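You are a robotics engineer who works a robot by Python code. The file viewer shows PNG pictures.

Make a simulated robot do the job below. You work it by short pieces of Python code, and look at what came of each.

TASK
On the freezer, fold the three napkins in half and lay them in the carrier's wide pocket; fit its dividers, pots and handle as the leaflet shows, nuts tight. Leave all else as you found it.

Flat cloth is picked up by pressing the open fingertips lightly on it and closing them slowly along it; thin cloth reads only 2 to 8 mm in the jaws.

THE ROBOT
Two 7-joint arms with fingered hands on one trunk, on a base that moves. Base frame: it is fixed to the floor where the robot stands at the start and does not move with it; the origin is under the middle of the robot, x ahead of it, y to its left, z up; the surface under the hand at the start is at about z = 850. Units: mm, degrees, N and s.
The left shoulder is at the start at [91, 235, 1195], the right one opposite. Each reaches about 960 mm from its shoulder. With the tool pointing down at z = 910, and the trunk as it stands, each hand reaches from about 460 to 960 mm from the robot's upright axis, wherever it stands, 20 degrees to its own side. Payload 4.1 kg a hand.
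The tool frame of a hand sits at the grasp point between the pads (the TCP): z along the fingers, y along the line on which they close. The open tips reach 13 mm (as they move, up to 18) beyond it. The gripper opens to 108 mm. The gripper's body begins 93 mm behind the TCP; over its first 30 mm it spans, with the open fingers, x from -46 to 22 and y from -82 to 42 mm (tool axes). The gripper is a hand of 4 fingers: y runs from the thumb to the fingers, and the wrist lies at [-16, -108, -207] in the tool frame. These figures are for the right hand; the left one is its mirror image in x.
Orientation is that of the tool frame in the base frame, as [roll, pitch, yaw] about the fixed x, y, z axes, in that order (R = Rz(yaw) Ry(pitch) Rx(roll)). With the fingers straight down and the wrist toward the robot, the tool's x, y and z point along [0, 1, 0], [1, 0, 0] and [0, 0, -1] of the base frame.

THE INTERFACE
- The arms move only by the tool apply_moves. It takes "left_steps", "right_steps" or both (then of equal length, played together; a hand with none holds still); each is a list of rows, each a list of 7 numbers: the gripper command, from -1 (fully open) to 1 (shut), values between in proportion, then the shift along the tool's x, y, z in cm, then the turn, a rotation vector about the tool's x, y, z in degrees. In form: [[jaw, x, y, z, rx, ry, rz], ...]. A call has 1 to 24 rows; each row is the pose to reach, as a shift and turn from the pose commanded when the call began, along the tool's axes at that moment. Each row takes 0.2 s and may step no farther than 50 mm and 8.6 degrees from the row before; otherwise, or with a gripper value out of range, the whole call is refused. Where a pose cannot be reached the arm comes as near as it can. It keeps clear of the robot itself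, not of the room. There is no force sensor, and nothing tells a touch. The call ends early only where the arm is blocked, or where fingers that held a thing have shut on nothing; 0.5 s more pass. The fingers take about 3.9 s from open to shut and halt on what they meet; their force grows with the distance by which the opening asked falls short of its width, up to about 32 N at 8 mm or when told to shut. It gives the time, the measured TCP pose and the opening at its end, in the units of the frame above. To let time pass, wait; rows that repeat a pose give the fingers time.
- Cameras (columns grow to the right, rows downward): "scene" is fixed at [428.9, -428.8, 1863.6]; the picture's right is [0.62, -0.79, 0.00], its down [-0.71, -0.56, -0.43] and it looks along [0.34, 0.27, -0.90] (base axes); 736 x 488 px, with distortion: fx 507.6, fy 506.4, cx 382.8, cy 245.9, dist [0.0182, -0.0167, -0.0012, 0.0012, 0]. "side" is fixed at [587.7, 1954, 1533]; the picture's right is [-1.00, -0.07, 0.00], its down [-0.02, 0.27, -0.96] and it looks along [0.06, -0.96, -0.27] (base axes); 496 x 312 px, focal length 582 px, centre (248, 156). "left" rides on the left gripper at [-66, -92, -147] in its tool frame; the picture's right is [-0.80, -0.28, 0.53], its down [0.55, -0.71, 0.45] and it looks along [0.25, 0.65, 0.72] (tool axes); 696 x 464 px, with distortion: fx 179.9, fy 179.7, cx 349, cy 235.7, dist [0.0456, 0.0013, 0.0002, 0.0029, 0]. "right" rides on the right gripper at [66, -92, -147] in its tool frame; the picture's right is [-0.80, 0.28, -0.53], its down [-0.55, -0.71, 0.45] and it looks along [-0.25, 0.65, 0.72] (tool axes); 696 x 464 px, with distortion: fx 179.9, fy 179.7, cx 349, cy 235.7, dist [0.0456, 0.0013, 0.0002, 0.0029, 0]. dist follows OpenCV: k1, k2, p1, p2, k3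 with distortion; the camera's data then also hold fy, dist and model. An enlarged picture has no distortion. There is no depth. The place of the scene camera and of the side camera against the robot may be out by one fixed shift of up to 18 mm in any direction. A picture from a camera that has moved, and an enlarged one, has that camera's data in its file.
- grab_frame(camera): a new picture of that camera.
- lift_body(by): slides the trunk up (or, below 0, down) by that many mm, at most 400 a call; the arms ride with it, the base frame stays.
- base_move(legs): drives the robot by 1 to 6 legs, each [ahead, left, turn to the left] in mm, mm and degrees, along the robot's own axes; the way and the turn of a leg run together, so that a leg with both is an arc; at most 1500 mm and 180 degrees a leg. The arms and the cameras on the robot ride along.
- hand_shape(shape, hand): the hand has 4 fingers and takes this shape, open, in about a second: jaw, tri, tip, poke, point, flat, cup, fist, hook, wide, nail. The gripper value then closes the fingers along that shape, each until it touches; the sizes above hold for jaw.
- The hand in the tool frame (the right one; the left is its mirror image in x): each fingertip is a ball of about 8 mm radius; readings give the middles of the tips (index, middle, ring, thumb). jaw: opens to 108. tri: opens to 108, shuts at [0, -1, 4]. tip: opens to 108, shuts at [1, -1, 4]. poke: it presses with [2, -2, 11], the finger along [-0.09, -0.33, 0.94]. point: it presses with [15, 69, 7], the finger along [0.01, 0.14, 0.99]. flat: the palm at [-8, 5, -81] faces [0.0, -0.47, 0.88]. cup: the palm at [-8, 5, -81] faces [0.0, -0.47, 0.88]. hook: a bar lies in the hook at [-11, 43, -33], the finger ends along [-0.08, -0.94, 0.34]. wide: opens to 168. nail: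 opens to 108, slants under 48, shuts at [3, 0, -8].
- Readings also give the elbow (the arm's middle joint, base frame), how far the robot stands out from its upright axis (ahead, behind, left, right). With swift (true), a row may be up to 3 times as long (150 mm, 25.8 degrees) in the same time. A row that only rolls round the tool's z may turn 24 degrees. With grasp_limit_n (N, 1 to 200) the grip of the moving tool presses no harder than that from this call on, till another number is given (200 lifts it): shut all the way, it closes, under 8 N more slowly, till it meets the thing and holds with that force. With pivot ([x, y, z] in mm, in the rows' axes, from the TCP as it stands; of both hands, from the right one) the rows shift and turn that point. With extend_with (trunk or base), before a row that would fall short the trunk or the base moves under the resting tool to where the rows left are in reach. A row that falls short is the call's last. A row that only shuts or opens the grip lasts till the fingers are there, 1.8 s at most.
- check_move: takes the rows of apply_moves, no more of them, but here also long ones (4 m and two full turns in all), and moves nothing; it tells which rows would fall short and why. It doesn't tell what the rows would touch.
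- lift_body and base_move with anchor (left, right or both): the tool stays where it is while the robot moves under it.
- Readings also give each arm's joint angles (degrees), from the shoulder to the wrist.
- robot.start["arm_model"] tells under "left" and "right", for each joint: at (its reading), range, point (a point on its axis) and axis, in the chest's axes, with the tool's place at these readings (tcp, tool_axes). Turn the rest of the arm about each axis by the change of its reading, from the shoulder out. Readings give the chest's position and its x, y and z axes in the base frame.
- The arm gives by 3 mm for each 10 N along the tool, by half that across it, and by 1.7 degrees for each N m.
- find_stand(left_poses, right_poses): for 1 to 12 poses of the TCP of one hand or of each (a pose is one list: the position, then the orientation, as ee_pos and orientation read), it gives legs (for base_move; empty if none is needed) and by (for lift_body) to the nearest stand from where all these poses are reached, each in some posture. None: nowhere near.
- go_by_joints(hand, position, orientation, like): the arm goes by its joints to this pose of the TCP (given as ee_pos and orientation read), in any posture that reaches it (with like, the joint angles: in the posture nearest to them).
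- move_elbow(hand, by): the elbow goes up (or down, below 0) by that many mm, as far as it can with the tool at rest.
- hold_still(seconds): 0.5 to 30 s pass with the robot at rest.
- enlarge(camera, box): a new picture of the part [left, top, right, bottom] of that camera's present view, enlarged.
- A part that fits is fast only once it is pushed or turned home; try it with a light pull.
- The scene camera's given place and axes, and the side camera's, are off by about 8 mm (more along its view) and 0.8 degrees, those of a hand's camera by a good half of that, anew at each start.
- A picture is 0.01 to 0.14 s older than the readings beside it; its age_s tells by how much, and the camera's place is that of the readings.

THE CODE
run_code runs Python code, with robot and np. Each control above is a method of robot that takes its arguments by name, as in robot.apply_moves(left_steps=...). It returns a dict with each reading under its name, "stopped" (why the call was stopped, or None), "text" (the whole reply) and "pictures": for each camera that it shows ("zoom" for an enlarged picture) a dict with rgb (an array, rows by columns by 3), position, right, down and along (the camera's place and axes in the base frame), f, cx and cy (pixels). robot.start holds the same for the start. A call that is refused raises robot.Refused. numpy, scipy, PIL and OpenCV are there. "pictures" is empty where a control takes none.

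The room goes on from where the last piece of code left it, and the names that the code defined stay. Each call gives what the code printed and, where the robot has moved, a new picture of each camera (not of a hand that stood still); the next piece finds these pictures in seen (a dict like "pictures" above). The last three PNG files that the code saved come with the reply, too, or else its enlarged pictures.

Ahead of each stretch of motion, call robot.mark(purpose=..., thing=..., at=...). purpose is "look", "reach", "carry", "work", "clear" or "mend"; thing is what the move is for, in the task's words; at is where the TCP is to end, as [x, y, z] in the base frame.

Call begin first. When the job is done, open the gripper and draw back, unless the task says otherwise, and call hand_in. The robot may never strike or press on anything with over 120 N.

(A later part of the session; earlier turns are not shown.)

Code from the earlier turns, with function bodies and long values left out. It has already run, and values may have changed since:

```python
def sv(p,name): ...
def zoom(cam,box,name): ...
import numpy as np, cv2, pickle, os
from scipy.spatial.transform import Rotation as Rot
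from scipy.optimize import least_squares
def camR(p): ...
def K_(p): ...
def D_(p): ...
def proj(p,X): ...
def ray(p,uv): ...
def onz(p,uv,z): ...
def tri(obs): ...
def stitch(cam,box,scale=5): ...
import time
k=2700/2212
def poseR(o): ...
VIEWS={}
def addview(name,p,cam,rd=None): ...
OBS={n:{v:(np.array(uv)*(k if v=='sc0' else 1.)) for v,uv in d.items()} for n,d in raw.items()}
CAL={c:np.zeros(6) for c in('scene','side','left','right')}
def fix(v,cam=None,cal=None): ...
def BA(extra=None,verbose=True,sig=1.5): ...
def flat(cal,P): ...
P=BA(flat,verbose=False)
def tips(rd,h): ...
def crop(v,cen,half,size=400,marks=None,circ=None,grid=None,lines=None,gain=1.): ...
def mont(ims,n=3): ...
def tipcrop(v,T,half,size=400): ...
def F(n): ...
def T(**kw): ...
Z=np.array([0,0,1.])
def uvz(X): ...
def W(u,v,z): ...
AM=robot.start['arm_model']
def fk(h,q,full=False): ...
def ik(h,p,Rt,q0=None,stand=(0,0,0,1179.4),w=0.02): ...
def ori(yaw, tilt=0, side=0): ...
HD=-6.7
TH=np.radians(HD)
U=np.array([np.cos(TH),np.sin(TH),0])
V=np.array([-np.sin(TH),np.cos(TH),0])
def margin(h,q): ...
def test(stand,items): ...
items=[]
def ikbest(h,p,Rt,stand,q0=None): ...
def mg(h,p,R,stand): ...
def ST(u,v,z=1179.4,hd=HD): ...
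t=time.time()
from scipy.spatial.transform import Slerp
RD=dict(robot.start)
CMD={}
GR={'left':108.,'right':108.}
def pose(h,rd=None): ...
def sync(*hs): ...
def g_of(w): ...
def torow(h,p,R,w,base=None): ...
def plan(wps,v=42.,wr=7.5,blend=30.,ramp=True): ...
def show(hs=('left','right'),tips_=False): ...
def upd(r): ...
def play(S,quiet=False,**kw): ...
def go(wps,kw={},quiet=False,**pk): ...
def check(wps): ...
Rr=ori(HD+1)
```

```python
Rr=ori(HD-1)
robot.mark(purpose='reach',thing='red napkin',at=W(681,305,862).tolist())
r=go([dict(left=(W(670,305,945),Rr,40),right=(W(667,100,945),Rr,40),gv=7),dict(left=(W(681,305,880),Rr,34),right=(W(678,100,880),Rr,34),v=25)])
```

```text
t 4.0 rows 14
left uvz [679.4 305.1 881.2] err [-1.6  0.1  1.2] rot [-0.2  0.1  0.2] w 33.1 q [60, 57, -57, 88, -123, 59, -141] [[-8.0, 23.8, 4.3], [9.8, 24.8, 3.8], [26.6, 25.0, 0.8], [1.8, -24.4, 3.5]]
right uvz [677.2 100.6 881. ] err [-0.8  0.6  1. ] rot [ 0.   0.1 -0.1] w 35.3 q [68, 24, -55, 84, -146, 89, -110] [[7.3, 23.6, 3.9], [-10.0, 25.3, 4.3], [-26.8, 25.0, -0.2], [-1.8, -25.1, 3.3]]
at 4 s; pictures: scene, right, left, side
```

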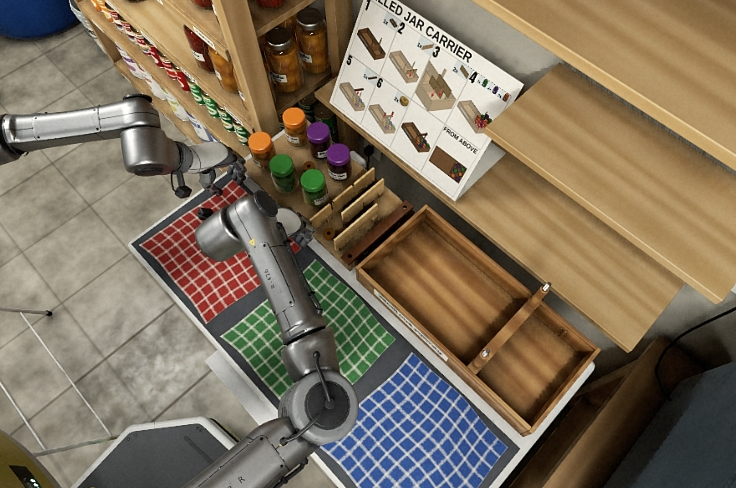

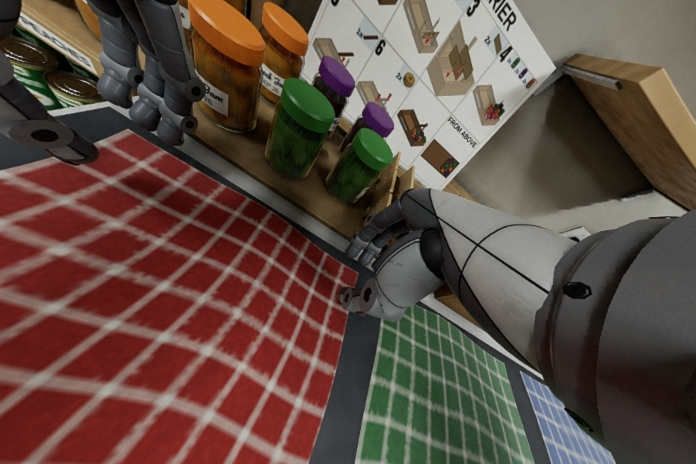

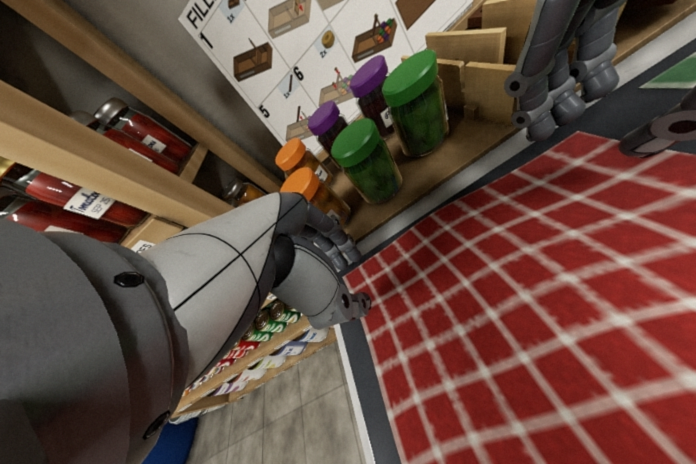

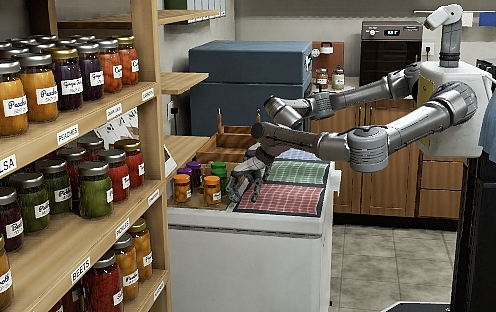

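```python
import glob
def snap(name,cam,box=None,scale=3):
    H,Wd={'scene':(488,736),'side':(312,496)}.get(cam,(464,696))
    p=stitch(cam,box or [0,0,Wd,H],scale); return addview(name,p,cam,RD)
snap('r1','right',[0,0,600,464],3); snap('l1','left',[150,0,696,464],3)
snap('sd1','side',[160,120,340,230],6)
def ortho(v,X,e1,e2,r,res):
    g=np.arange(-r,r+1e-6,res); A,B=np.meshgrid(g,g); pts=X+A.reshape(-1,1)*e1+B.reshape(-1,1)*e2
    if ((pts-v['position'])@v['along']).min()<30: return None,0
    uv=proj(v,pts).reshape(len(g),len(g),2).astype(np.float32); H,Wd=v['rgb'].shape[:2]
    if uv.min()<2 or uv[...,0].max()>Wd-3 or uv[...,1].max()>H-3: return None,0
    im=cv2.remap(v['rgb'],uv[...,0],uv[...,1],cv2.INTER_LINEAR)
    if (im.sum(2)==0).mean()>.01: return None,0
    m=len(g)//2; J=np.array([uv[m,m+1]-uv[m,m],uv[m+1,m]-uv[m,m]])/res
    return im.astype(np.float32).min(2),np.linalg.svd(J)[1][1]
def match(ref,v,X,e1,e2,r=12,search=6,res=.4,thr=.85):
    a,sa=ortho(ref,X,e1,e2,r,res); b,sb=ortho(v,X,e1,e2,r+search,res)
    if a is None or b is None or sb<.35: return None
    s=max(.6,.7/min(sa,sb)/res)
    a=cv2.GaussianBlur(a,(0,0),s); b=cv2.GaussianBlur(b,(0,0),s)
    c=cv2.matchTemplate(b,a,cv2.TM_CCOEFF_NORMED); _,mx,_,(i,j)=cv2.minMaxLoc(c)
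    if mx<thr or i in(0,c.shape[1]-1) or j in(0,c.shape[0]-1): return None
    sub=lambda l,m,rr:.5*(l-rr)/(l-2*m+rr)
    di=i+sub(*c[j,i-1:i+2])-(c.shape[1]-1)/2; dj=j+sub(*c[j-1:j+2,i])-(c.shape[0]-1)/2
    return proj(v,X+e1*di*res+e2*dj*res)[0]
TIE={}
def onplane(v,uv,X0,n):
    d=ray(v,uv); return v['position']+d*(((X0-v['position'])@n)/(d@n))[:,None]
def mkties(pref,refn,poly,X0,e1,e2,N,md):
    v=F(refn); m=np.zeros(v['rgb'].shape[:2],np.uint8); cv2.fillPoly(m,[np.array(poly,np.int32)],255)
    c=cv2.goodFeaturesToTrack(cv2.GaussianBlur(v['rgb'].min(2),(0,0),2),N,.03,md,mask=m,blockSize=15).reshape(-1,2)
    X=onplane(v,c,X0,np.cross(e1,e2))
    for i,(uv,x) in enumerate(zip(c,X)):
        n=f'{pref}_{i}'; OBS[n]={refn:uv.astype(float)}; TIE[n]=(refn,x,e1,e2)
e2=P['lfTR']-P['lfBR']; e2/=np.linalg.norm(e2); e1=V-(V@e2)*e2; e1/=np.linalg.norm(e1)
mkties('lf','sc0',np.array([(990,30),(1500,30),(1440,190),(1540,290),(1450,450),(975,95)])*k,P['lfBR'],e1,e2,24,70)
def inset(pts,f=.85): pts=np.array(pts); return pts.mean(0)+(pts-pts.mean(0))*f
mkties('nr','sc0',inset([OBS[n]['sc0'] for n in('rFL','rFR','rNR','rNL')]),P['rFR'],U,V,20,100)
mkties('ng','r0',inset([OBS[n]['r0'] for n in('gFL','gFR','gNR','gNL')]),P['rFR'],U,V,14,130)
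mkties('nb','sc0',np.array([(1280,1160),(1620,1505),(1500,1640),(1330,1640),(1190,1260)])*k,P['rFR'],U,V,6,130)
mkties('lab','l0',[(905,385),(1340,105),(1350,125),(905,415)],P['labTL'],V,Z,6,55)
def tieup(vn,prefs,**kw):
    cnt=0
    for n,(refn,X,a,b) in TIE.items():
        if n.split('_')[0] in prefs and vn!=refn:
            if n in P: X=onplane(F(refn),OBS[n][refn],P[n],np.cross(a,b))[0]
            else: X=onplane(F(refn),OBS[n][refn],X,np.cross(a,b))[0]
            uv=match(F(refn),F(vn),X,a,b,**kw)
            if uv is not None: OBS[n][vn]=uv; cnt+=1
    return cnt
print({vn:tieup(vn,('lf','nr','ng','nb','lab')) for vn in VIEWS})
```

```text
{'sc0': 6, 'sd0': 39, 'r0': 38, 'l0': 49, 'r1': 30, 'l1': 14, 'sd1': 28}
at 4 s; pictures: 133_zoom.png, 134_zoom.png, 135_zoom.png
```

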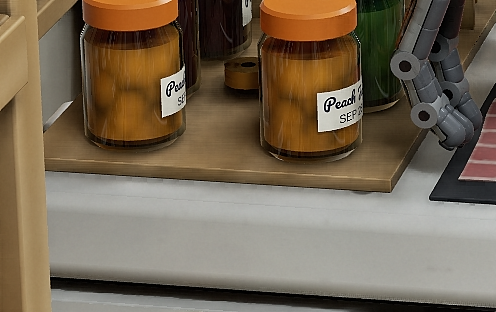

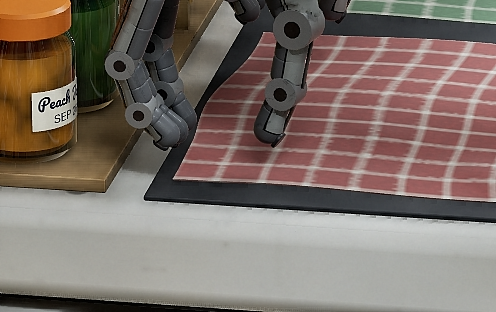

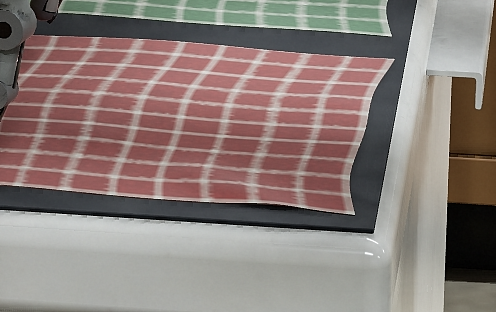

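```python
from scipy.sparse import lil_matrix
DV={}
def fix(v,cam=None,cal=None,dv=None):
    cam=cam or v['cam']; c=(cal or CAL)[cam]
    Rc=camR(v); out=dict(v); pos=np.array(v['position'])+c[:3]@Rc
    Rn=Rot.from_rotvec(np.radians(c[3:])).as_matrix().T@Rc
    if dv is not None:
        D=Rot.from_rotvec(np.radians(dv[3:])).as_matrix(); pos=v['tp']+D@(pos-v['tp'])+dv[:3]; Rn=Rn@D.T
    out['position']=pos; out['right'],out['down'],out['along']=Rn; return out
def F(n,own=True): return fix(VIEWS[n],dv=DV.get(n) if own else None)
LM={}   # landmarks on the hand: name -> list of (view, hand, tcp, R, uv)
def BA(verbose=True,sig=1.0,sp=.6,sr=.12):
    names=[n for n in OBS if len(OBS[n])>=2]; cams=list(CAL); hv=[n for n in VIEWS if 'tp' in VIEWS[n] and any(n in OBS[m] for m in names)]
    X0=np.array([tri([(F(v),uv) for v,uv in OBS[n].items()])[0] for n in names])
    vi={vn:[i for i,n in enumerate(names) if vn in OBS[n]] for vn in VIEWS}; vi={a:b for a,b in vi.items() if b}
    ob={vn:np.array([OBS[names[i]][vn] for i in idx]) for vn,idx in vi.items()}
    fl=[i for i,n in enumerate(names) if n[:3] in('nr_','ng_','nb_')]
    o1=24; o2=o1+6*len(hv); o3=o2+3*len(names)
    def res(x,spars=False):
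        cal={c:x[6*i:6*i+6] for i,c in enumerate(cams)}; dv={n:x[o1+6*i:o1+6*i+6] for i,n in enumerate(hv)}; X=x[o2:o3].reshape(-1,3); r=[]; dep=[]
        for vn,idx in vi.items():
            r.append(((proj(fix(VIEWS[vn],cal=cal,dv=dv.get(vn)),X[idx])-ob[vn])/sig).ravel())
            if spars:
                ci=cams.index(VIEWS[vn]['cam']); b=list(range(6*ci,6*ci+6))+(list(range(o1+6*hv.index(vn),o1+6*hv.index(vn)+6)) if vn in hv else [])
                for i in idx: dep+=[b+[o2+3*i,o2+3*i+1,o2+3*i+2]]*2
        r=[np.concatenate(r)]; r[0]=np.sign(r[0])*np.sqrt(2*np.log1p(r[0]**2/2))
        r.append(x[:o2]/np.r_[np.concatenate([[10]*3+[.6]*3 if c in('scene','side') else [2.8]*3+[.35]*3 for c in cams]),([sp]*3+[sr]*3)*len(hv)])
        r.append((X[fl,2]-x[o3])/.5)
        if spars: return dep+[[i] for i in range(o2)]+[[o2+3*i+2,o3] for i in fl]
        return np.concatenate(r)
    x0=np.r_[np.concatenate([CAL[c] for c in cams]),np.concatenate([DV.get(n,np.zeros(6)) for n in hv]),X0.ravel(),851.]
    dep=res(x0,True); Sp=lil_matrix((len(dep),len(x0)))
    for i,d in enumerate(dep): Sp[i,d]=1
    from scipy.optimize._numdiff import approx_derivative,group_columns
    Sp=Sp.tocsr(); grp=group_columns(Sp)
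    jac=lambda x:approx_derivative(res,x,method='2-point',abs_step=1e-4,sparsity=(Sp,grp)).toarray()
    x=x0; lam=1e-4; r0=res(x)
    for it in range(25):
        J=jac(x); Hh=J.T@J; g=J.T@r0
        while True:
            dx=-np.linalg.solve(Hh+lam*np.diag(np.diag(Hh))+1e-9*np.eye(len(x)),g); r1=res(x+dx)
            if r1@r1<=r0@r0 or lam>1e3: break
            lam*=10
        done=r0@r0-r1@r1<1e-2; x=x+dx; r0=r1; lam=max(lam/30,1e-10)
        if done: break
    sd=np.sqrt(np.diag(np.linalg.inv(Hh+1e-9*np.eye(len(x)))))
    for i,c in enumerate(cams): CAL[c]=x[6*i:6*i+6]
    for i,n in enumerate(hv): DV[n]=x[o1+6*i:o1+6*i+6]
    Pn=dict(zip(names,x[o2:o3].reshape(-1,3)))
    if verbose:
        for i,c in enumerate(cams): print(c,np.round(CAL[c],2).tolist(),'+-',np.round(sd[6*i:6*i+6],2).tolist())
        print('cloth z %.1f +- %.1f'%(x[o3],sd[o3]))
        for vn,idx in vi.items():
            e=np.linalg.norm(proj(F(vn),[Pn[names[i]] for i in idx])-ob[vn],axis=1); print(vn,len(idx),'med %.2f'%np.median(e),'>3:',int((e>3).sum()),np.round(DV[vn],2).tolist() if vn in hv else '')
    return Pn
t=time.time(); P=BA(); print(time.time()-t)
print({vn:tieup(vn,('lf','nr','ng','nb','lab')) for vn in VIEWS}); P=BA()
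for n in('rFL','rFR','rNR','rNL','gFL','gFR','mFL','boltN','boltF'): print(n,uvz(P[n]))
sv(VIEWS['sd1'],'a.png')
```

```text
scene [-0.54, 5.31, -0.65, 0.31, 0.73, -0.39] +- [2.4, 2.45, 2.53, 0.09, 0.09, 0.11]
side [11.78, 11.8, 2.51, -0.7, -0.34, 0.3] +- [4.5, 2.34, 4.57, 0.04, 0.11, 0.08]
left [0.12, -4.39, 0.38, 0.16, 0.17, 0.67] +- [1.91, 1.92, 1.91, 0.12, 0.12, 0.13]
right [-3.62, 0.34, -2.14, -0.04, -0.07, -0.03] +- [1.88, 1.87, 1.88, 0.12, 0.11, 0.12]
cloth z 851.0 +- 2.0
sc0 71 med 0.15 >3: 0 
sd0 58 med 0.24 >3: 1 
r0 69 med 0.16 >3: 0 [-0.16, 0.03, 0.01, 0.01, 0.02, 0.01]
l0 67 med 0.11 >3: 0 [-0.01, -0.22, -0.05, 0.03, 0.02, -0.02]
r1 30 med 0.12 >3: 0 [0.05, 0.11, -0.04, -0.03, -0.02, -0.01]
l1 14 med 0.11 >3: 0 [0.17, 0.08, 0.13, 0.02, 0.01, -0.04]
sd1 28 med 0.12 >3: 0 
0.4921562671661377
{'sc0': 6, 'sd0': 39, 'r0': 38, 'l0': 50, 'r1': 30, 'l1': 15, 'sd1': 28}
scene [-0.51, 5.35, -0.64, 0.31, 0.72, -0.39] +- [2.4, 2.45, 2.53, 0.09, 0.09, 0.11]
side [11.75, 11.77, 2.46, -0.71, -0.33, 0.3] +- [4.5, 2.34, 4.56, 0.04, 0.11, 0.08]
left [0.11, -4.39, 0.39, 0.15, 0.18, 0.67] +- [1.91, 1.92, 1.91, 0.12, 0.12, 0.13]
right [-3.62, 0.34, -2.14, -0.04, -0.07, -0.03] +- [1.88, 1.87, 1.88, 0.12, 0.11, 0.12]
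cloth z 851.0 +- 2.0
sc0 71 med 0.15 >3: 0 
sd0 58 med 0.24 >3: 1 
r0 69 med 0.14 >3: 0 [-0.16, 0.03, 0.01, 0.01, 0.02, 0.01]
l0 68 med 0.11 >3: 0 [-0.01, -0.22, -0.05, 0.03, 0.02, -0.02]
r1 30 med 0.12 >3: 0 [0.05, 0.11, -0.03, -0.02, -0.02, -0.01]
l1 15 med 0.10 >3: 0 [0.18, 0.08, 0.13, 0.02, 0.02, -0.04]
sd1 28 med 0.13 >3: 0 
rFL [701.9 326.6 851.2]
rFR [697.6  77.9 851. ]
rNR [446.   84.9 851. ]
rNL [450.8 332.8 850.9]
gFL [701.8  36.6 851. ]
gFR [ 697.7 -212.1  850.9]
mFL [713.  349.1 848.6]
boltN [ 751.9 -362.3 1027.6]
boltF [ 922.  -362.2 1026.6]
at 4 s; pictures: a.png
```

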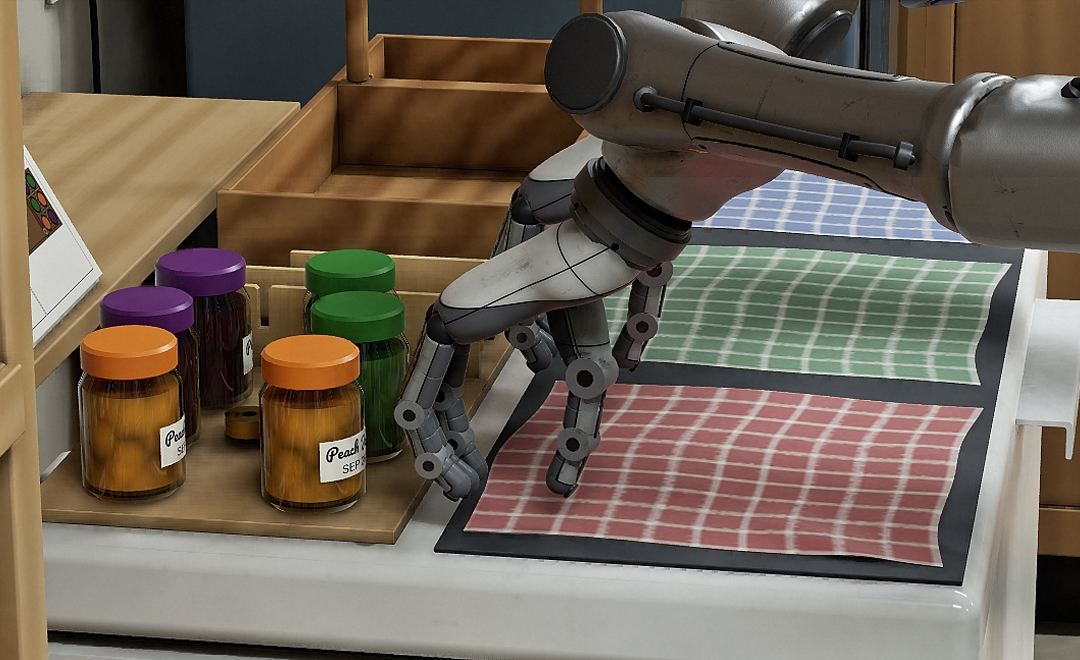

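```python
r=go([dict(left=(W(681,305,859.5),Rr,34),right=(W(677,100,859.5),Rr,34),v=8)])
def vz(cam,X,half,size=500,gain=1.,name=None):
    """enlarged view round a point; half in mm"""
    b=robot.grab_frame(camera=cam)['pictures'][cam]; f=fix(b,cam); uv=proj(f,X)[0]; H,Wd=b['rgb'].shape[:2]
    d=np.linalg.norm(np.array(X)-f['position']); dz=(np.array(X)-f['position'])@f['along']; hp=half*b['f']*d/dz**2 if cam in('scene','side') else half*b['f']/dz
    bx=[int(max(0,uv[0]-hp)),int(max(0,uv[1]-hp)),int(min(Wd,uv[0]+hp)),int(min(H,uv[1]+hp))]
    z=robot.enlarge(camera=cam,box=bx)['pictures']['zoom']; z=dict(z); z['cam']=cam
    if cam in('left','right'): z['tp'],z['tR']=pose(cam)
    f=fix(z); c=proj(f,X)[0]; hz=hp*z['f']/b['f']; s=size/(2*hz)
    z['rgb']=crop(z,c,hz,size,gain=gain); z['f']*=s; z['cx']=(z['cx']-c[0]+hz)*s; z['cy']=(z['cy']-c[1]+hz)*s
    if name: VIEWS[name]=z
    return z
def pinchviews(fn='a.png'):
    pl,pr=pose('left')[0],pose('right')[0]
    sv(mont([vz('side',pl,70,400,1.3)['rgb'],vz('left',pl,55,400,1.4)['rgb'],vz('right',pr,55,400,1.4)['rgb'],vz('left',pr,55,400,1.4)['rgb']],4),fn)
pinchviews()
```

```text
t 5.3 rows 4
left uvz [680.2 305.9 866.1] err [-0.8  0.9  6.6] rot [-0.1 -0.1  0.2] w 33.4 q [59, 56, -58, 86, -124, 58, -141] [[-8.0, 23.8, 4.3], [9.8, 24.8, 3.8], [26.6, 25.0, 0.8], [1.8, -24.4, 3.5]]
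right uvz [676.4  99.7 865.4] err [-0.6 -0.3  5.9] rot [ 0.1  0.1 -0.1] w 35.3 q [67, 24, -56, 83, -147, 87, -110] [[7.8, 24.9, 4.2], [-10.0, 25.3, 4.3], [-26.8, 25.0, -0.2], [-1.5, -23.9, 2.4]]
at 5 s; pictures: scene, right, left, side, a.png
```

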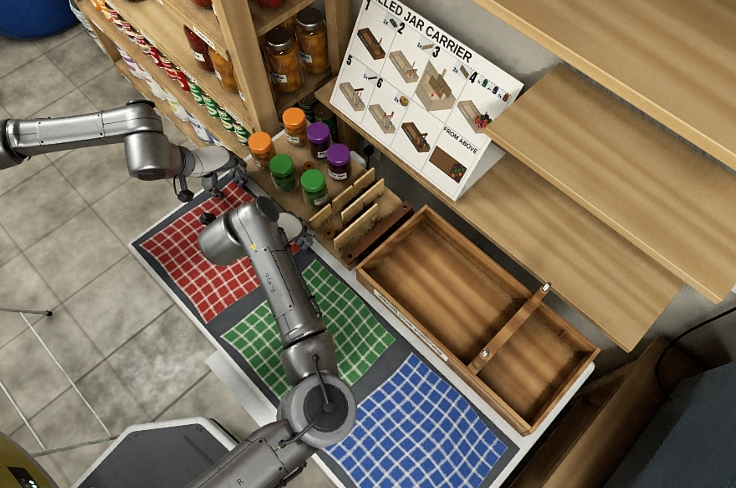

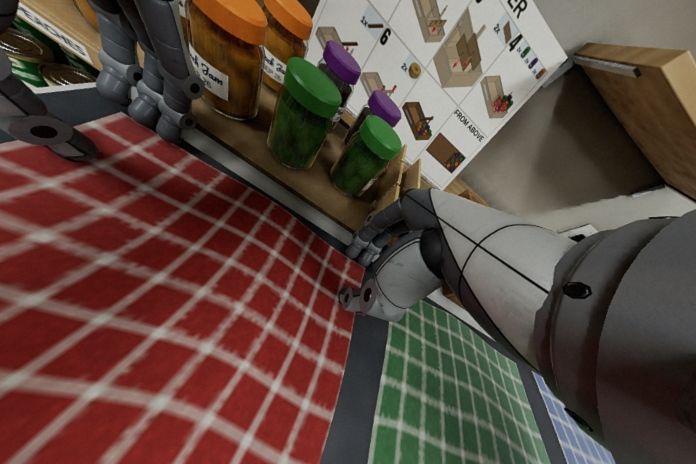

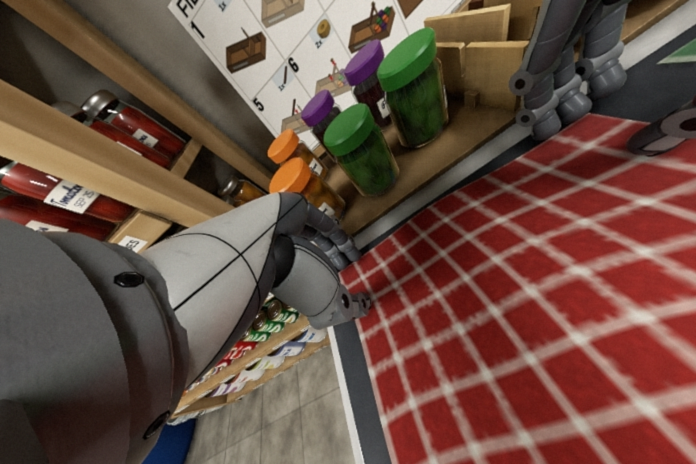

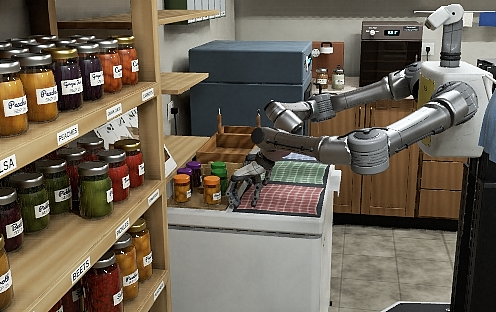

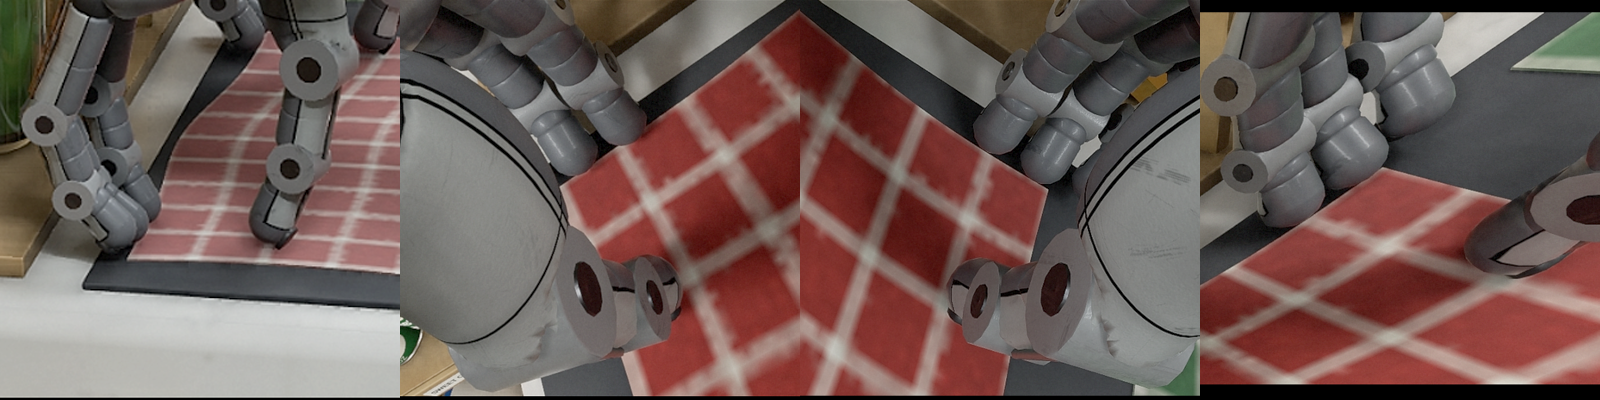

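```python
r=go([dict(left=(W(681,305,862.5),Rr,29),right=(W(677,100,862),Rr,29)),dict(left=(W(681,305,862.5),Rr,0),right=(W(677,100,862),Rr,0),gv=4)],ramp=False)
pinchviews()
```

```text
STOPPED stopped in row 9 (right hand): the held thing left the tool; the commanded pose is now the measured one
t: 11.0
left_ee_pos: [710.4, 224.0, 866.9]
left_orientation: [-179.9, 0.3, 82.4]
left_width: 0.0
left_shape: jaw
left_fingertips: [[-10.6, 4.5, 5.4], [11.1, -9.6, -2.3], [28.1, 0.3, 0.3], [-3.5, 2.6, 2.3]]
left_joint angles: [59.4, 56.0, -57.8, 86.7, -123.3, 57.9, -140.8]
left_elbow: [368.0, 489.0, 1116.0]
right_ee_pos: [683.6, 19.8, 866.9]
right_orientation: [179.8, 0.0, 82.1]
right_width: 0.0
right_shape: jaw
right_fingertips: [[10.2, 7.9, 5.2], [-11.7, -9.4, -2.2], [-27.0, 0.4, 0.4], [2.7, 2.7, 0.7]]
right_joint angles: [66.8, 24.1, -56.2, 83.1, -146.9, 87.3, -109.4]
right_elbow: [449.0, -294.0, 1070.0]
left joints allow a turn about the tool's z of: [20.0, -150.0]
right joints allow a turn about the tool's z of: [90.0, -50.0]
trunk travel left (down, up): [-687.0, 253.0]
robot x, y, heading: [1.1, -1.6, -0.0]
stands out: [760.0, 290.0, 570.0, 370.0]
chest position: [4.5, 1.0, 1180.0]
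chest axes: [[1.0, 0.0, -0.0038], [0.0, 1.0, -0.0008], [0.0038, 0.0008, 1.0]]
stopped in row 9 (right hand): the held thing left the tool; the commanded pose is now the measured one
left uvz [679.4 305.4 866.9] err [-1.6  0.4  4.4] rot [-0.3  0.1  0.1] w 0.0 q [59, 56, -58, 87, -123, 58, -141] 
right uvz [676.6  99.4 866.9] err [-0.4 -0.6  4.9] rot [-0.  -0.2 -0.2] w 0.0 q [67, 24, -56, 83, -147, 87, -109] 
Traceback (most recent call last):
  File "code17", line 2, in <module>
    r=go([dict(left=(W(681,305,862.5),Rr,29),right=(W(677,100,862),Rr,29)),dict(left=(W(681,305,862.5),Rr,0),right=(W(677,100,862),Rr,0),gv=4)],ramp=False)
  File "code12", line 58, in go
    def go(wps,kw={},quiet=False,**pk): return play(plan(wps,**pk),quiet=quiet,**kw)
                                               ~~~~^^^^^^^^^^^^^^^^^^^^^^^^^^^^^^^^^
  File "code12", line 55, in play
    print('STOPPED',r['stopped']); print(r['text']); show(hs); sync(*hs); raise RuntimeError('stopped')
                                                                          ^^^^^^^^^^^^^^^^^^^^^^^^^^^^^
RuntimeError: stopped
at 11 s; pictures: scene, right, left, side
```

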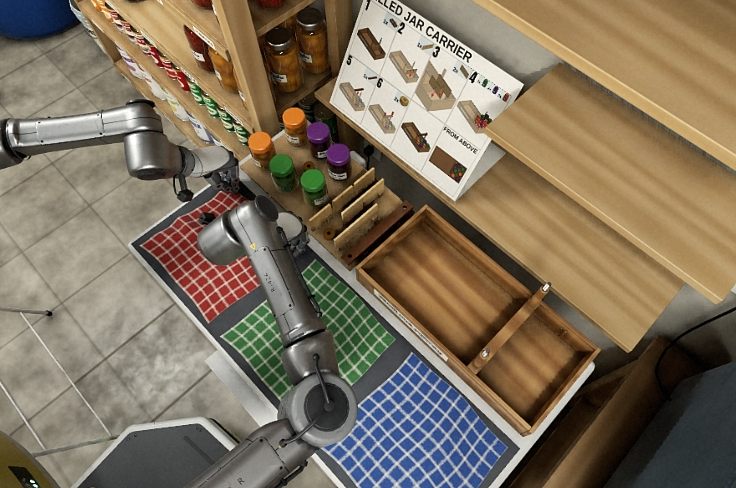

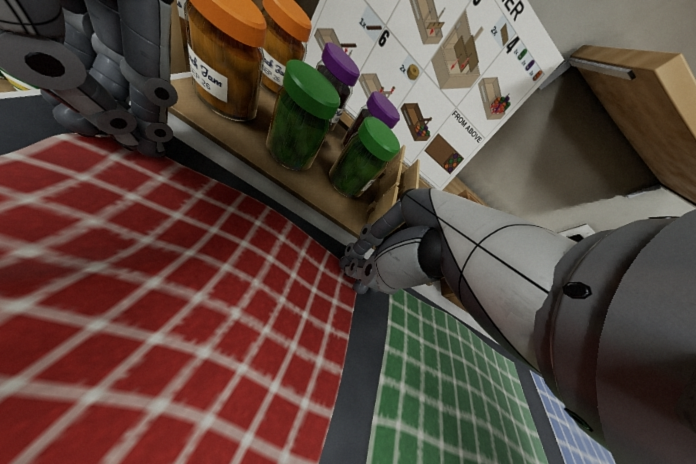

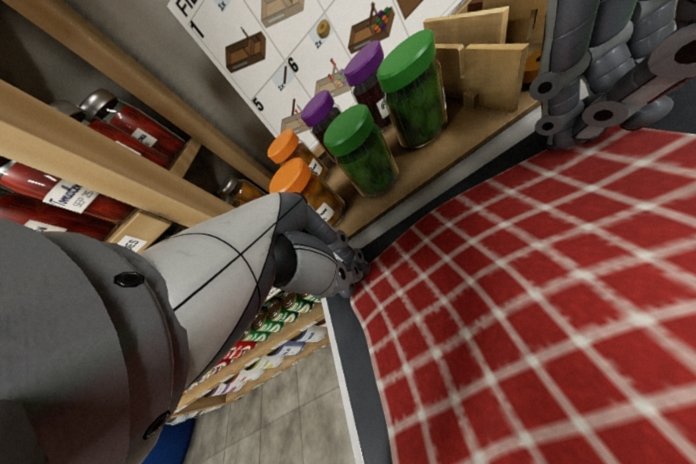

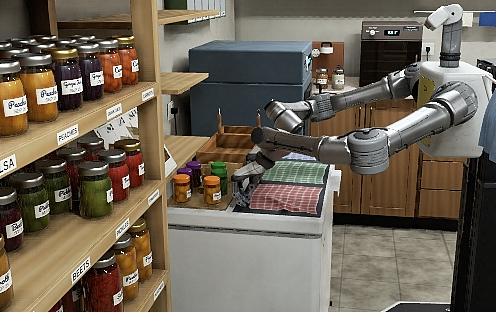

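```python
pl,pr=pose('left')[0],pose('right')[0]
sv(mont([vz('side',pl,60,520,1.4)['rgb'],vz('left',pl,35,520,1.6)['rgb'],vz('right',pr,35,520,1.6)['rgb'],vz('scene',pl,60,520,1.4)['rgb'],vz('right',pl,40,520,1.6)['rgb'],vz('left',pr,40,520,1.6)['rgb']],3),'a.png')
```

```text
at 18 s; pictures: a.png
```

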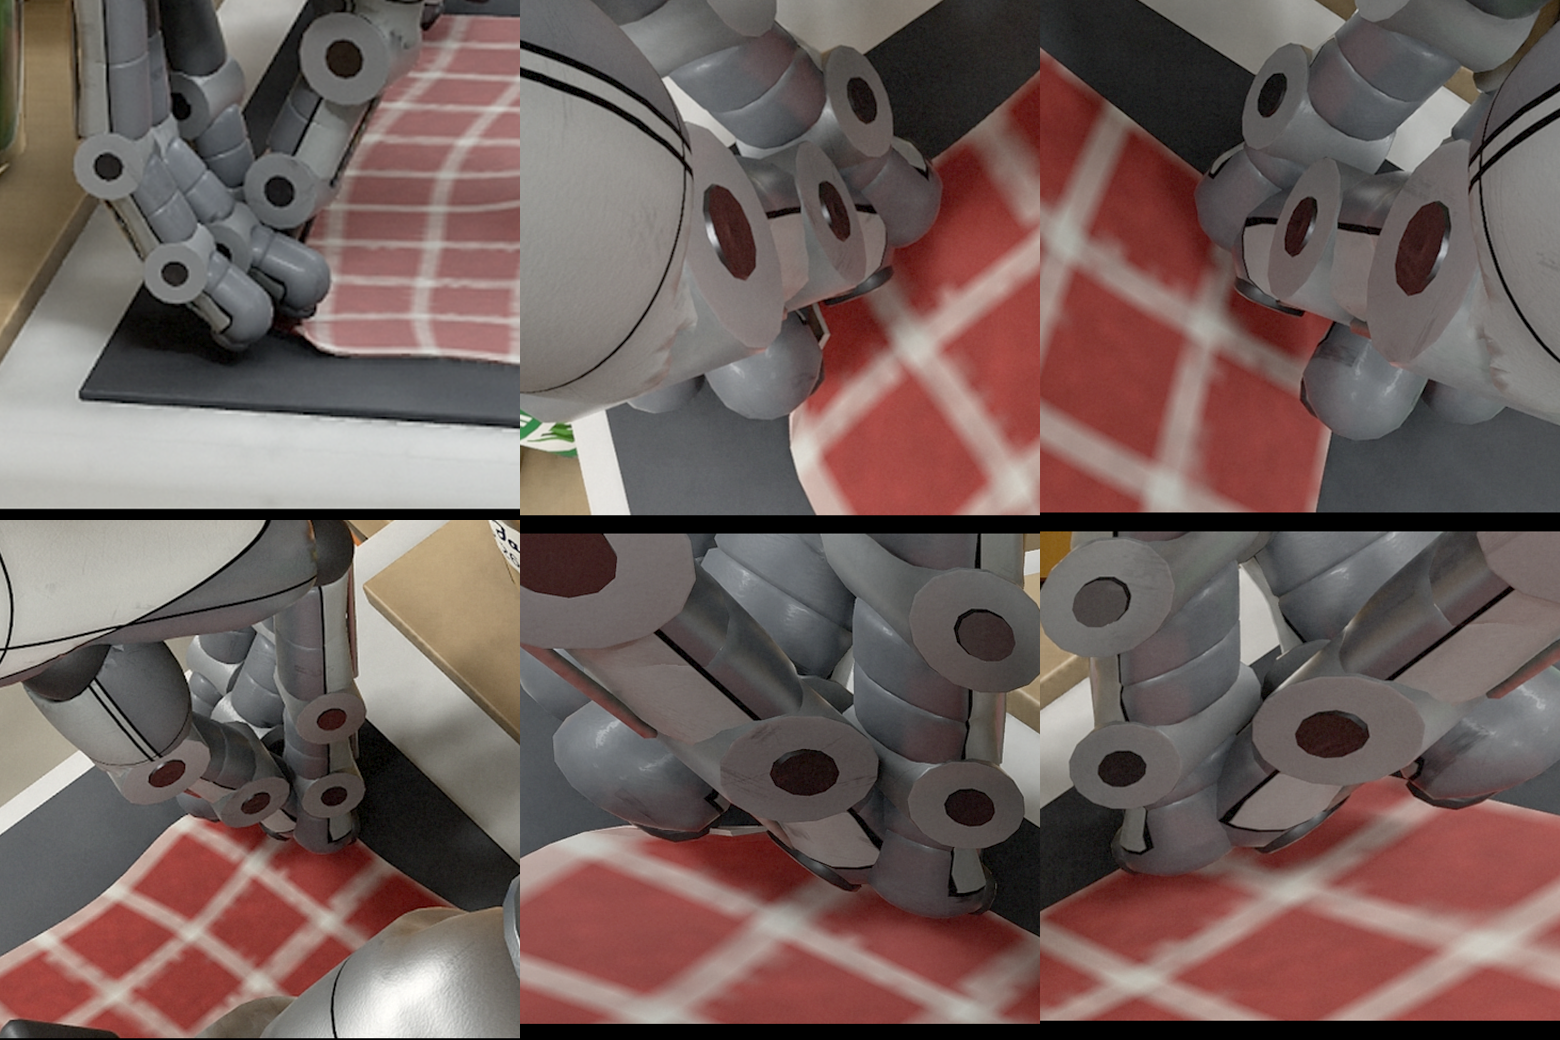

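```python
def topview(v,u0,u1,v0,v1,z,s=2.):
    v=fix(v); uu,vv=np.meshgrid(np.arange(u1,u0,-1/s),np.arange(v1,v0,-1/s),indexing='ij')
    pts=uu.reshape(-1,1)*U+vv.reshape(-1,1)*V+z*Z
    Xc=(pts-v['position'])@camR(v).T; uv=(Xc[:,:2]/Xc[:,2:]*v['f']+[v['cx'],v['cy']]) if v.get('dist') is None else proj(v,pts)
    uv[Xc[:,2]<10]=-9; uv=uv.reshape(*uu.shape,2).astype(np.float32)
    im=cv2.remap(v['rgb'],uv[...,0],uv[...,1],cv2.INTER_CUBIC)
    stp=50 if s<3 else (20 if s<6 else 10)
    for g in range(int(np.ceil(u0/stp))*stp,int(u1),stp):
        y=int(round((u1-g)*s)); cv2.line(im,(0,y),(10,y),(255,255,0),1); cv2.putText(im,str(g),(12,y+4),0,.4,(255,255,0),1)
    for g in range(int(np.ceil(v0/stp))*stp,int(v1),stp):
        x=int(round((v1-g)*s)); cv2.line(im,(x,0),(x,10),(255,255,0),1); cv2.putText(im,str(g),(x-14,22),0,.4,(255,255,0),1)
    return im
a=vz('side',W(575,205,851),170,700,1.1); b=vz('scene',W(575,205,851),200,700,1.1)
sv(np.hstack([a['rgb'],b['rgb']]),'a.png')
r=robot.grab_frame(camera='left'); print(r['text'])
```

```text
taken
at 23 s; pictures: a.png
```

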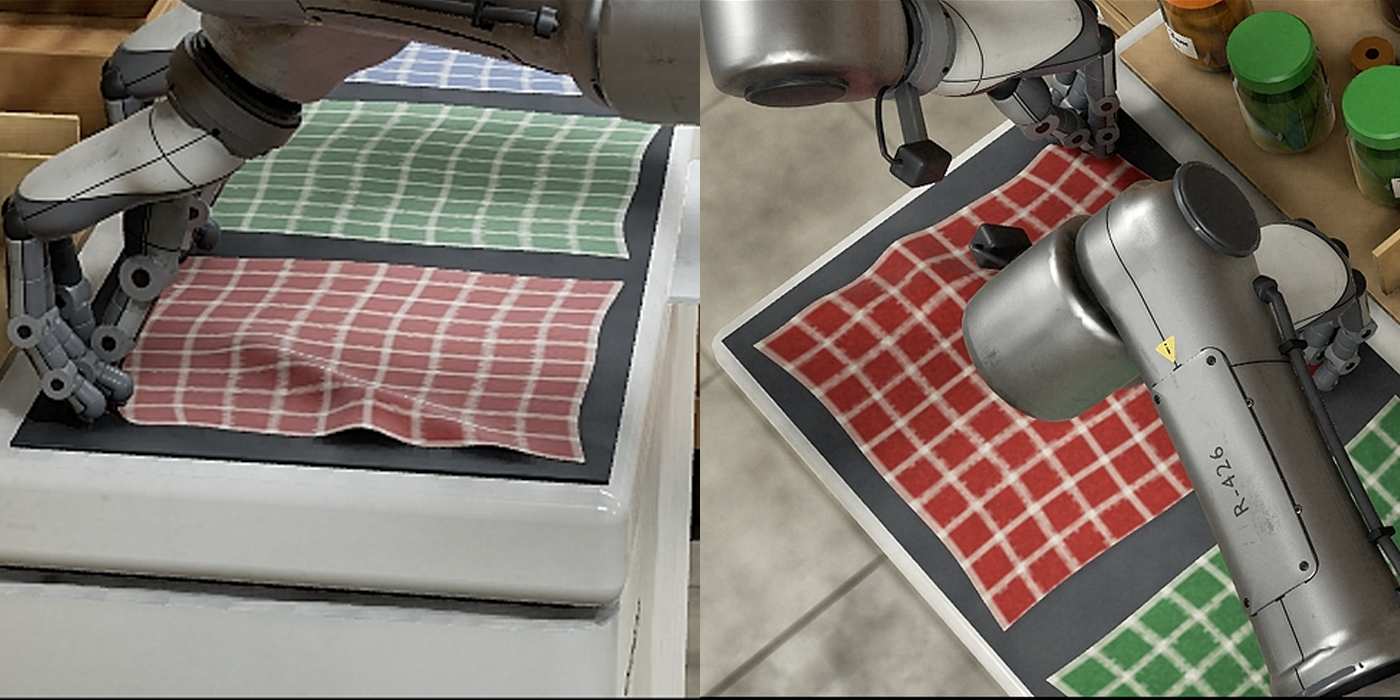

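```python
def tipsat(v,tl): return v['tp']+np.array(tl)@v['tR'].T
TL1=tipsat(VIEWS['l1'],[[-8.0,23.8,4.3],[9.8,24.8,3.8],[26.6,25.0,0.8],[1.8,-24.4,3.5]]); TR1=tipsat(VIEWS['r1'],[[7.3,23.6,3.9],[-10.0,25.3,4.3],[-26.8,25.0,-0.2],[-1.8,-25.1,3.3]])
sv(mont([tipcrop(VIEWS['sd1'],TL1,85,760),tipcrop(VIEWS['r1'],TL1,260,760)],2),'a.png')
print(uvz(TL1))
```

```text
[[703.1 296.7 876.9]
 [704.4 314.5 877.3]
 [704.8 331.3 880.3]
 [655.1 307.2 877.7]]
at 23 s; pictures: a.png
```

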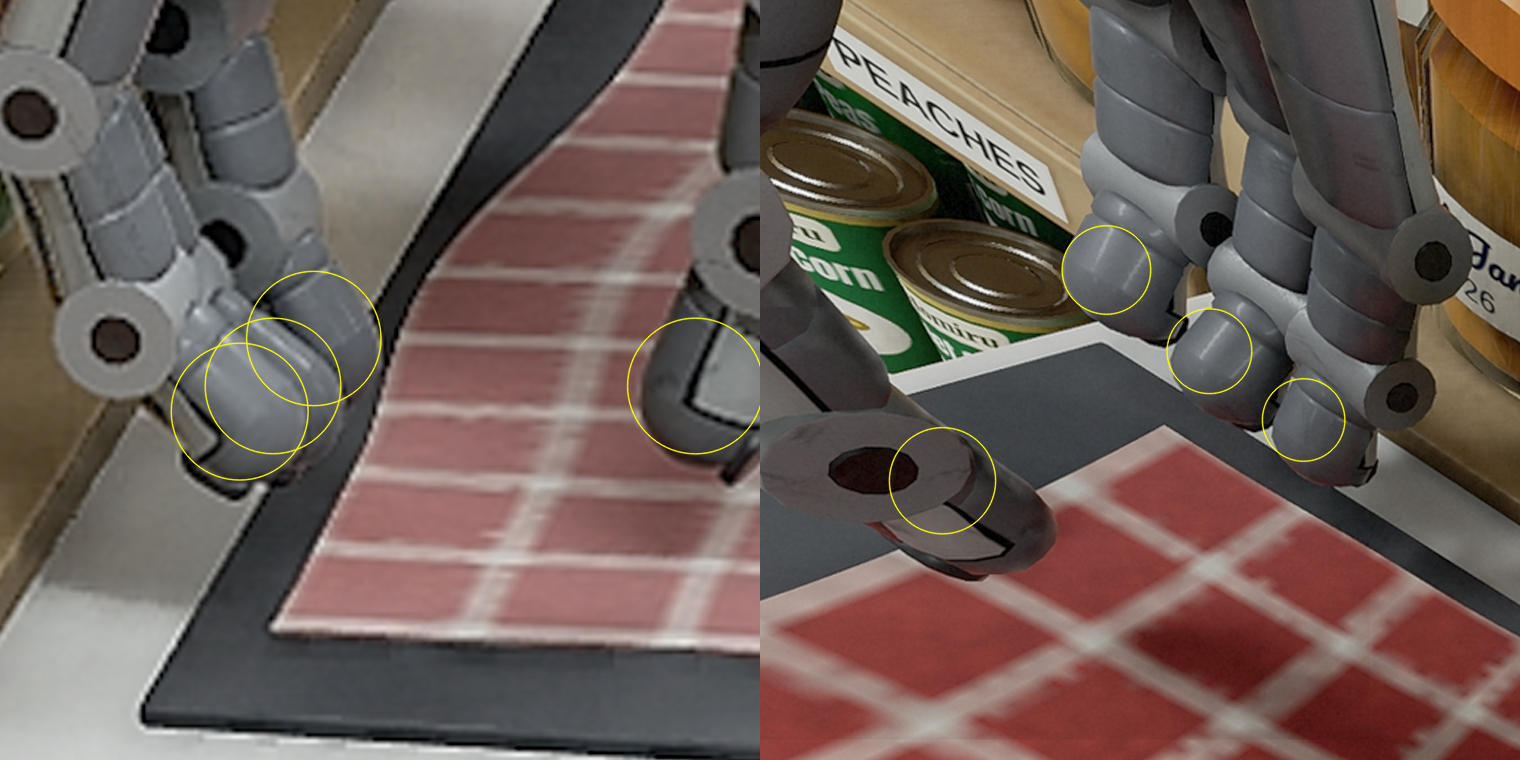

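```python
robot.mark(purpose='mend',thing='red napkin',at=W(650,305,892).tolist())
GR['left']=GR['right']=0.
r=go([dict(left=(W(678,305,880),Rr,0),right=(W(676,100,880),Rr,0),v=15,b=8),dict(left=(W(652,303,892),Rr,0),right=(W(650,103,892),Rr,0),v=20)])
for h in('left','right'):
    r=upd(robot.hand_shape(shape='tip',hand=h)); GR[h]=108.
show(tips_=True)
a=vz('side',W(620,205,871),150,700,1.1); b=vz('scene',W(600,205,851),200,700,1.1)
sv(np.hstack([a['rgb'],b['rgb']]),'a.png')
```

```text
t 24.3 rows 4
left uvz [652.1 303.2 890.8] err [ 0.1  0.2 -1.2] rot [-0.2  0.1  0.2] w 0.0 q [60, 60, -57, 94, -123, 61, -137] [[-10.1, 8.0, 6.4], [9.6, -2.7, 1.0], [28.6, 4.2, 0.0], [-2.4, -2.5, 1.7]]
right uvz [650.4 102.6 891.3] err [ 0.4 -0.4 -0.7] rot [-0.  -0.2 -0.2] w 0.0 q [68, 25, -56, 89, -145, 92, -106] [[9.7, 6.7, 5.9], [-10.2, -1.7, 0.6], [-28.3, 4.4, 0.1], [1.3, -1.2, 1.3]]
left uvz [652.3 303.3 890.7] err [ 0.3  0.3 -1.3] rot [-0.2  0.1  0.2] w 104.1 q [60, 60, -57, 94, -123, 61, -137] [[0.3, 61.7, 3.1], [10.7, -4.1, -51.3], [27.7, -7.9, -60.7], [7.6, -61.2, 2.1]]
right uvz [650.5 102.8 891.1] err [ 0.5 -0.2 -0.9] rot [-0.  -0.1 -0.2] w 100.7 q [68, 25, -56, 89, -145, 92, -106] [[3.2, 56.1, 5.8], [-9.8, -4.8, -47.7], [-26.6, -7.4, -59.6], [-7.5, -58.9, 2.2]]
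at 26 s; pictures: scene, right, left, side, a.png
```

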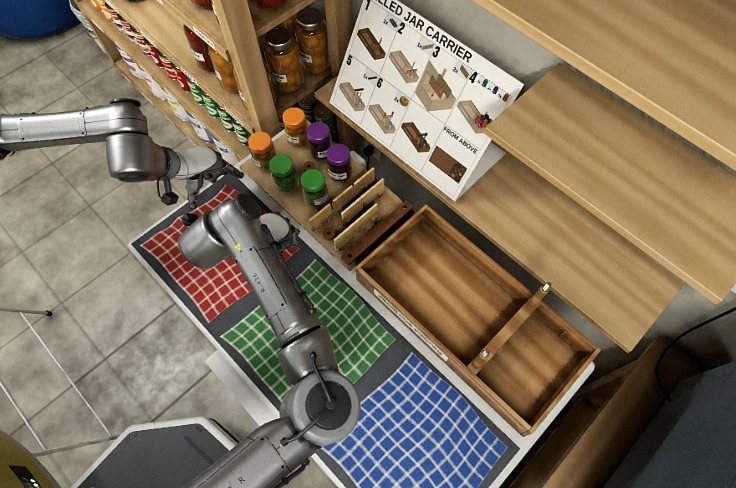

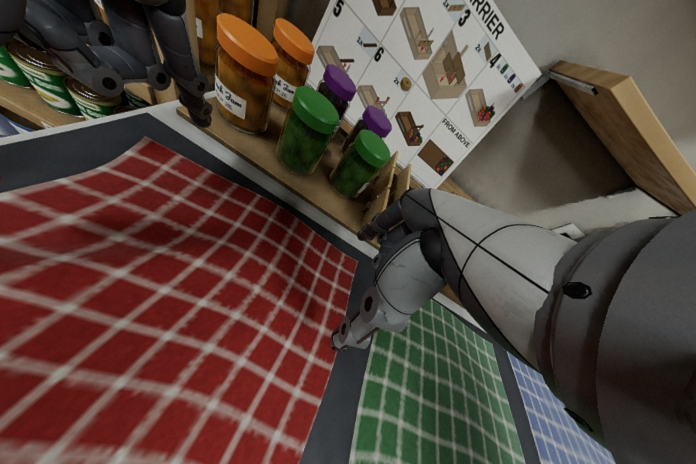

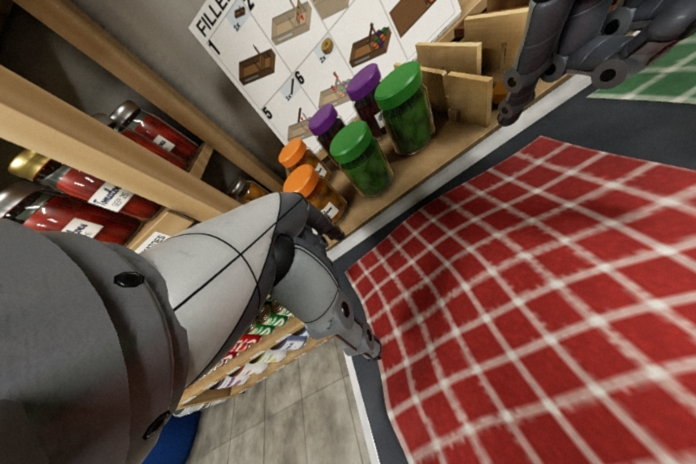

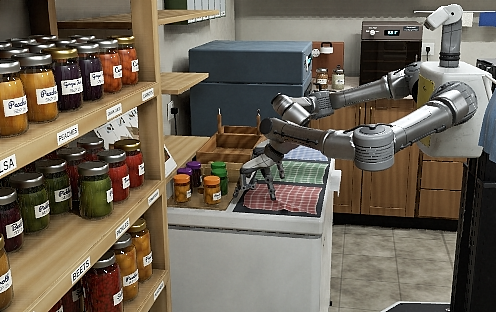

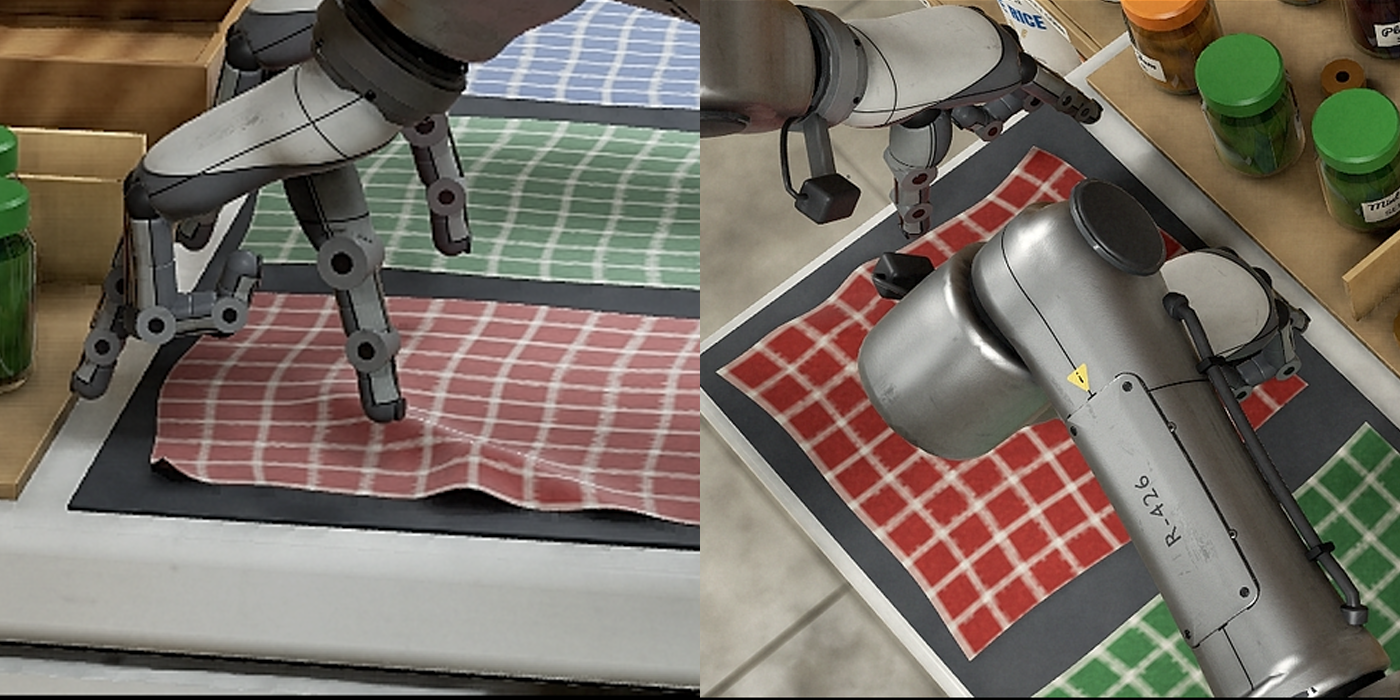

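```python
def gf(cam):
    p=dict(robot.grab_frame(camera=cam)['pictures'][cam]); p['cam']=cam
    if cam in('left','right'): p['tp'],p['tR']=pose(cam)
    return p
sv(np.vstack([topview(gf('left'),600,730,50,360,851,3),topview(gf('right'),600,730,50,360,851,3)]),'a.png')
```

```text
at 26 s; pictures: a.png
```

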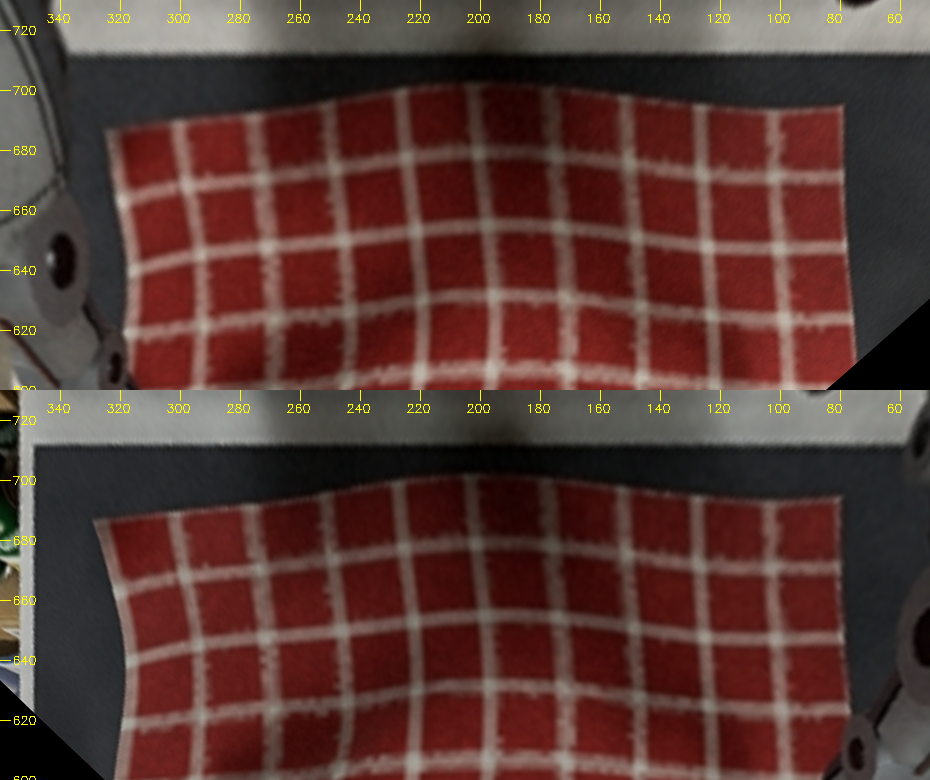

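```python
robot.mark(purpose='reach',thing='red napkin',at=W(651,297,863).tolist())
r=go([dict(left=(W(651,297,872),Rr,52),right=(W(656,101,872),Rr,52),gv=6)])
pl,pr=pose('left')[0],pose('right')[0]
a=vz('side',pl,55,640,1.3); b=vz('right',pl,45,640,1.5)
sv(np.hstack([tipcrop(a,tips(RD,'left')[[0,3]],320,640),tipcrop(b,tips(RD,'left')[[0,3]],320,640)]),'a.png')
```

```text
t 29.1 rows 11
left uvz [650.9 297.2 871.2] err [-0.1  0.2 -0.8] rot [-0.2  0.1  0.2] w 56.6 q [59, 58, -58, 94, -125, 60, -136] [[0.8, 34.3, 3.4], [10.7, -4.1, -51.3], [27.7, -7.9, -60.7], [3.3, -35.8, 2.8]]
right uvz [655.8 100.6 870.7] err [-0.2 -0.4 -1.3] rot [-0.  -0.1 -0.2] w 48.3 q [66, 25, -56, 88, -147, 90, -107] [[0.9, 27.8, 3.3], [-9.2, -4.2, -52.3], [-26.6, -8.4, -60.6], [-2.8, -32.2, 2.8]]
at 29 s; pictures: scene, right, left, side, a.png
```

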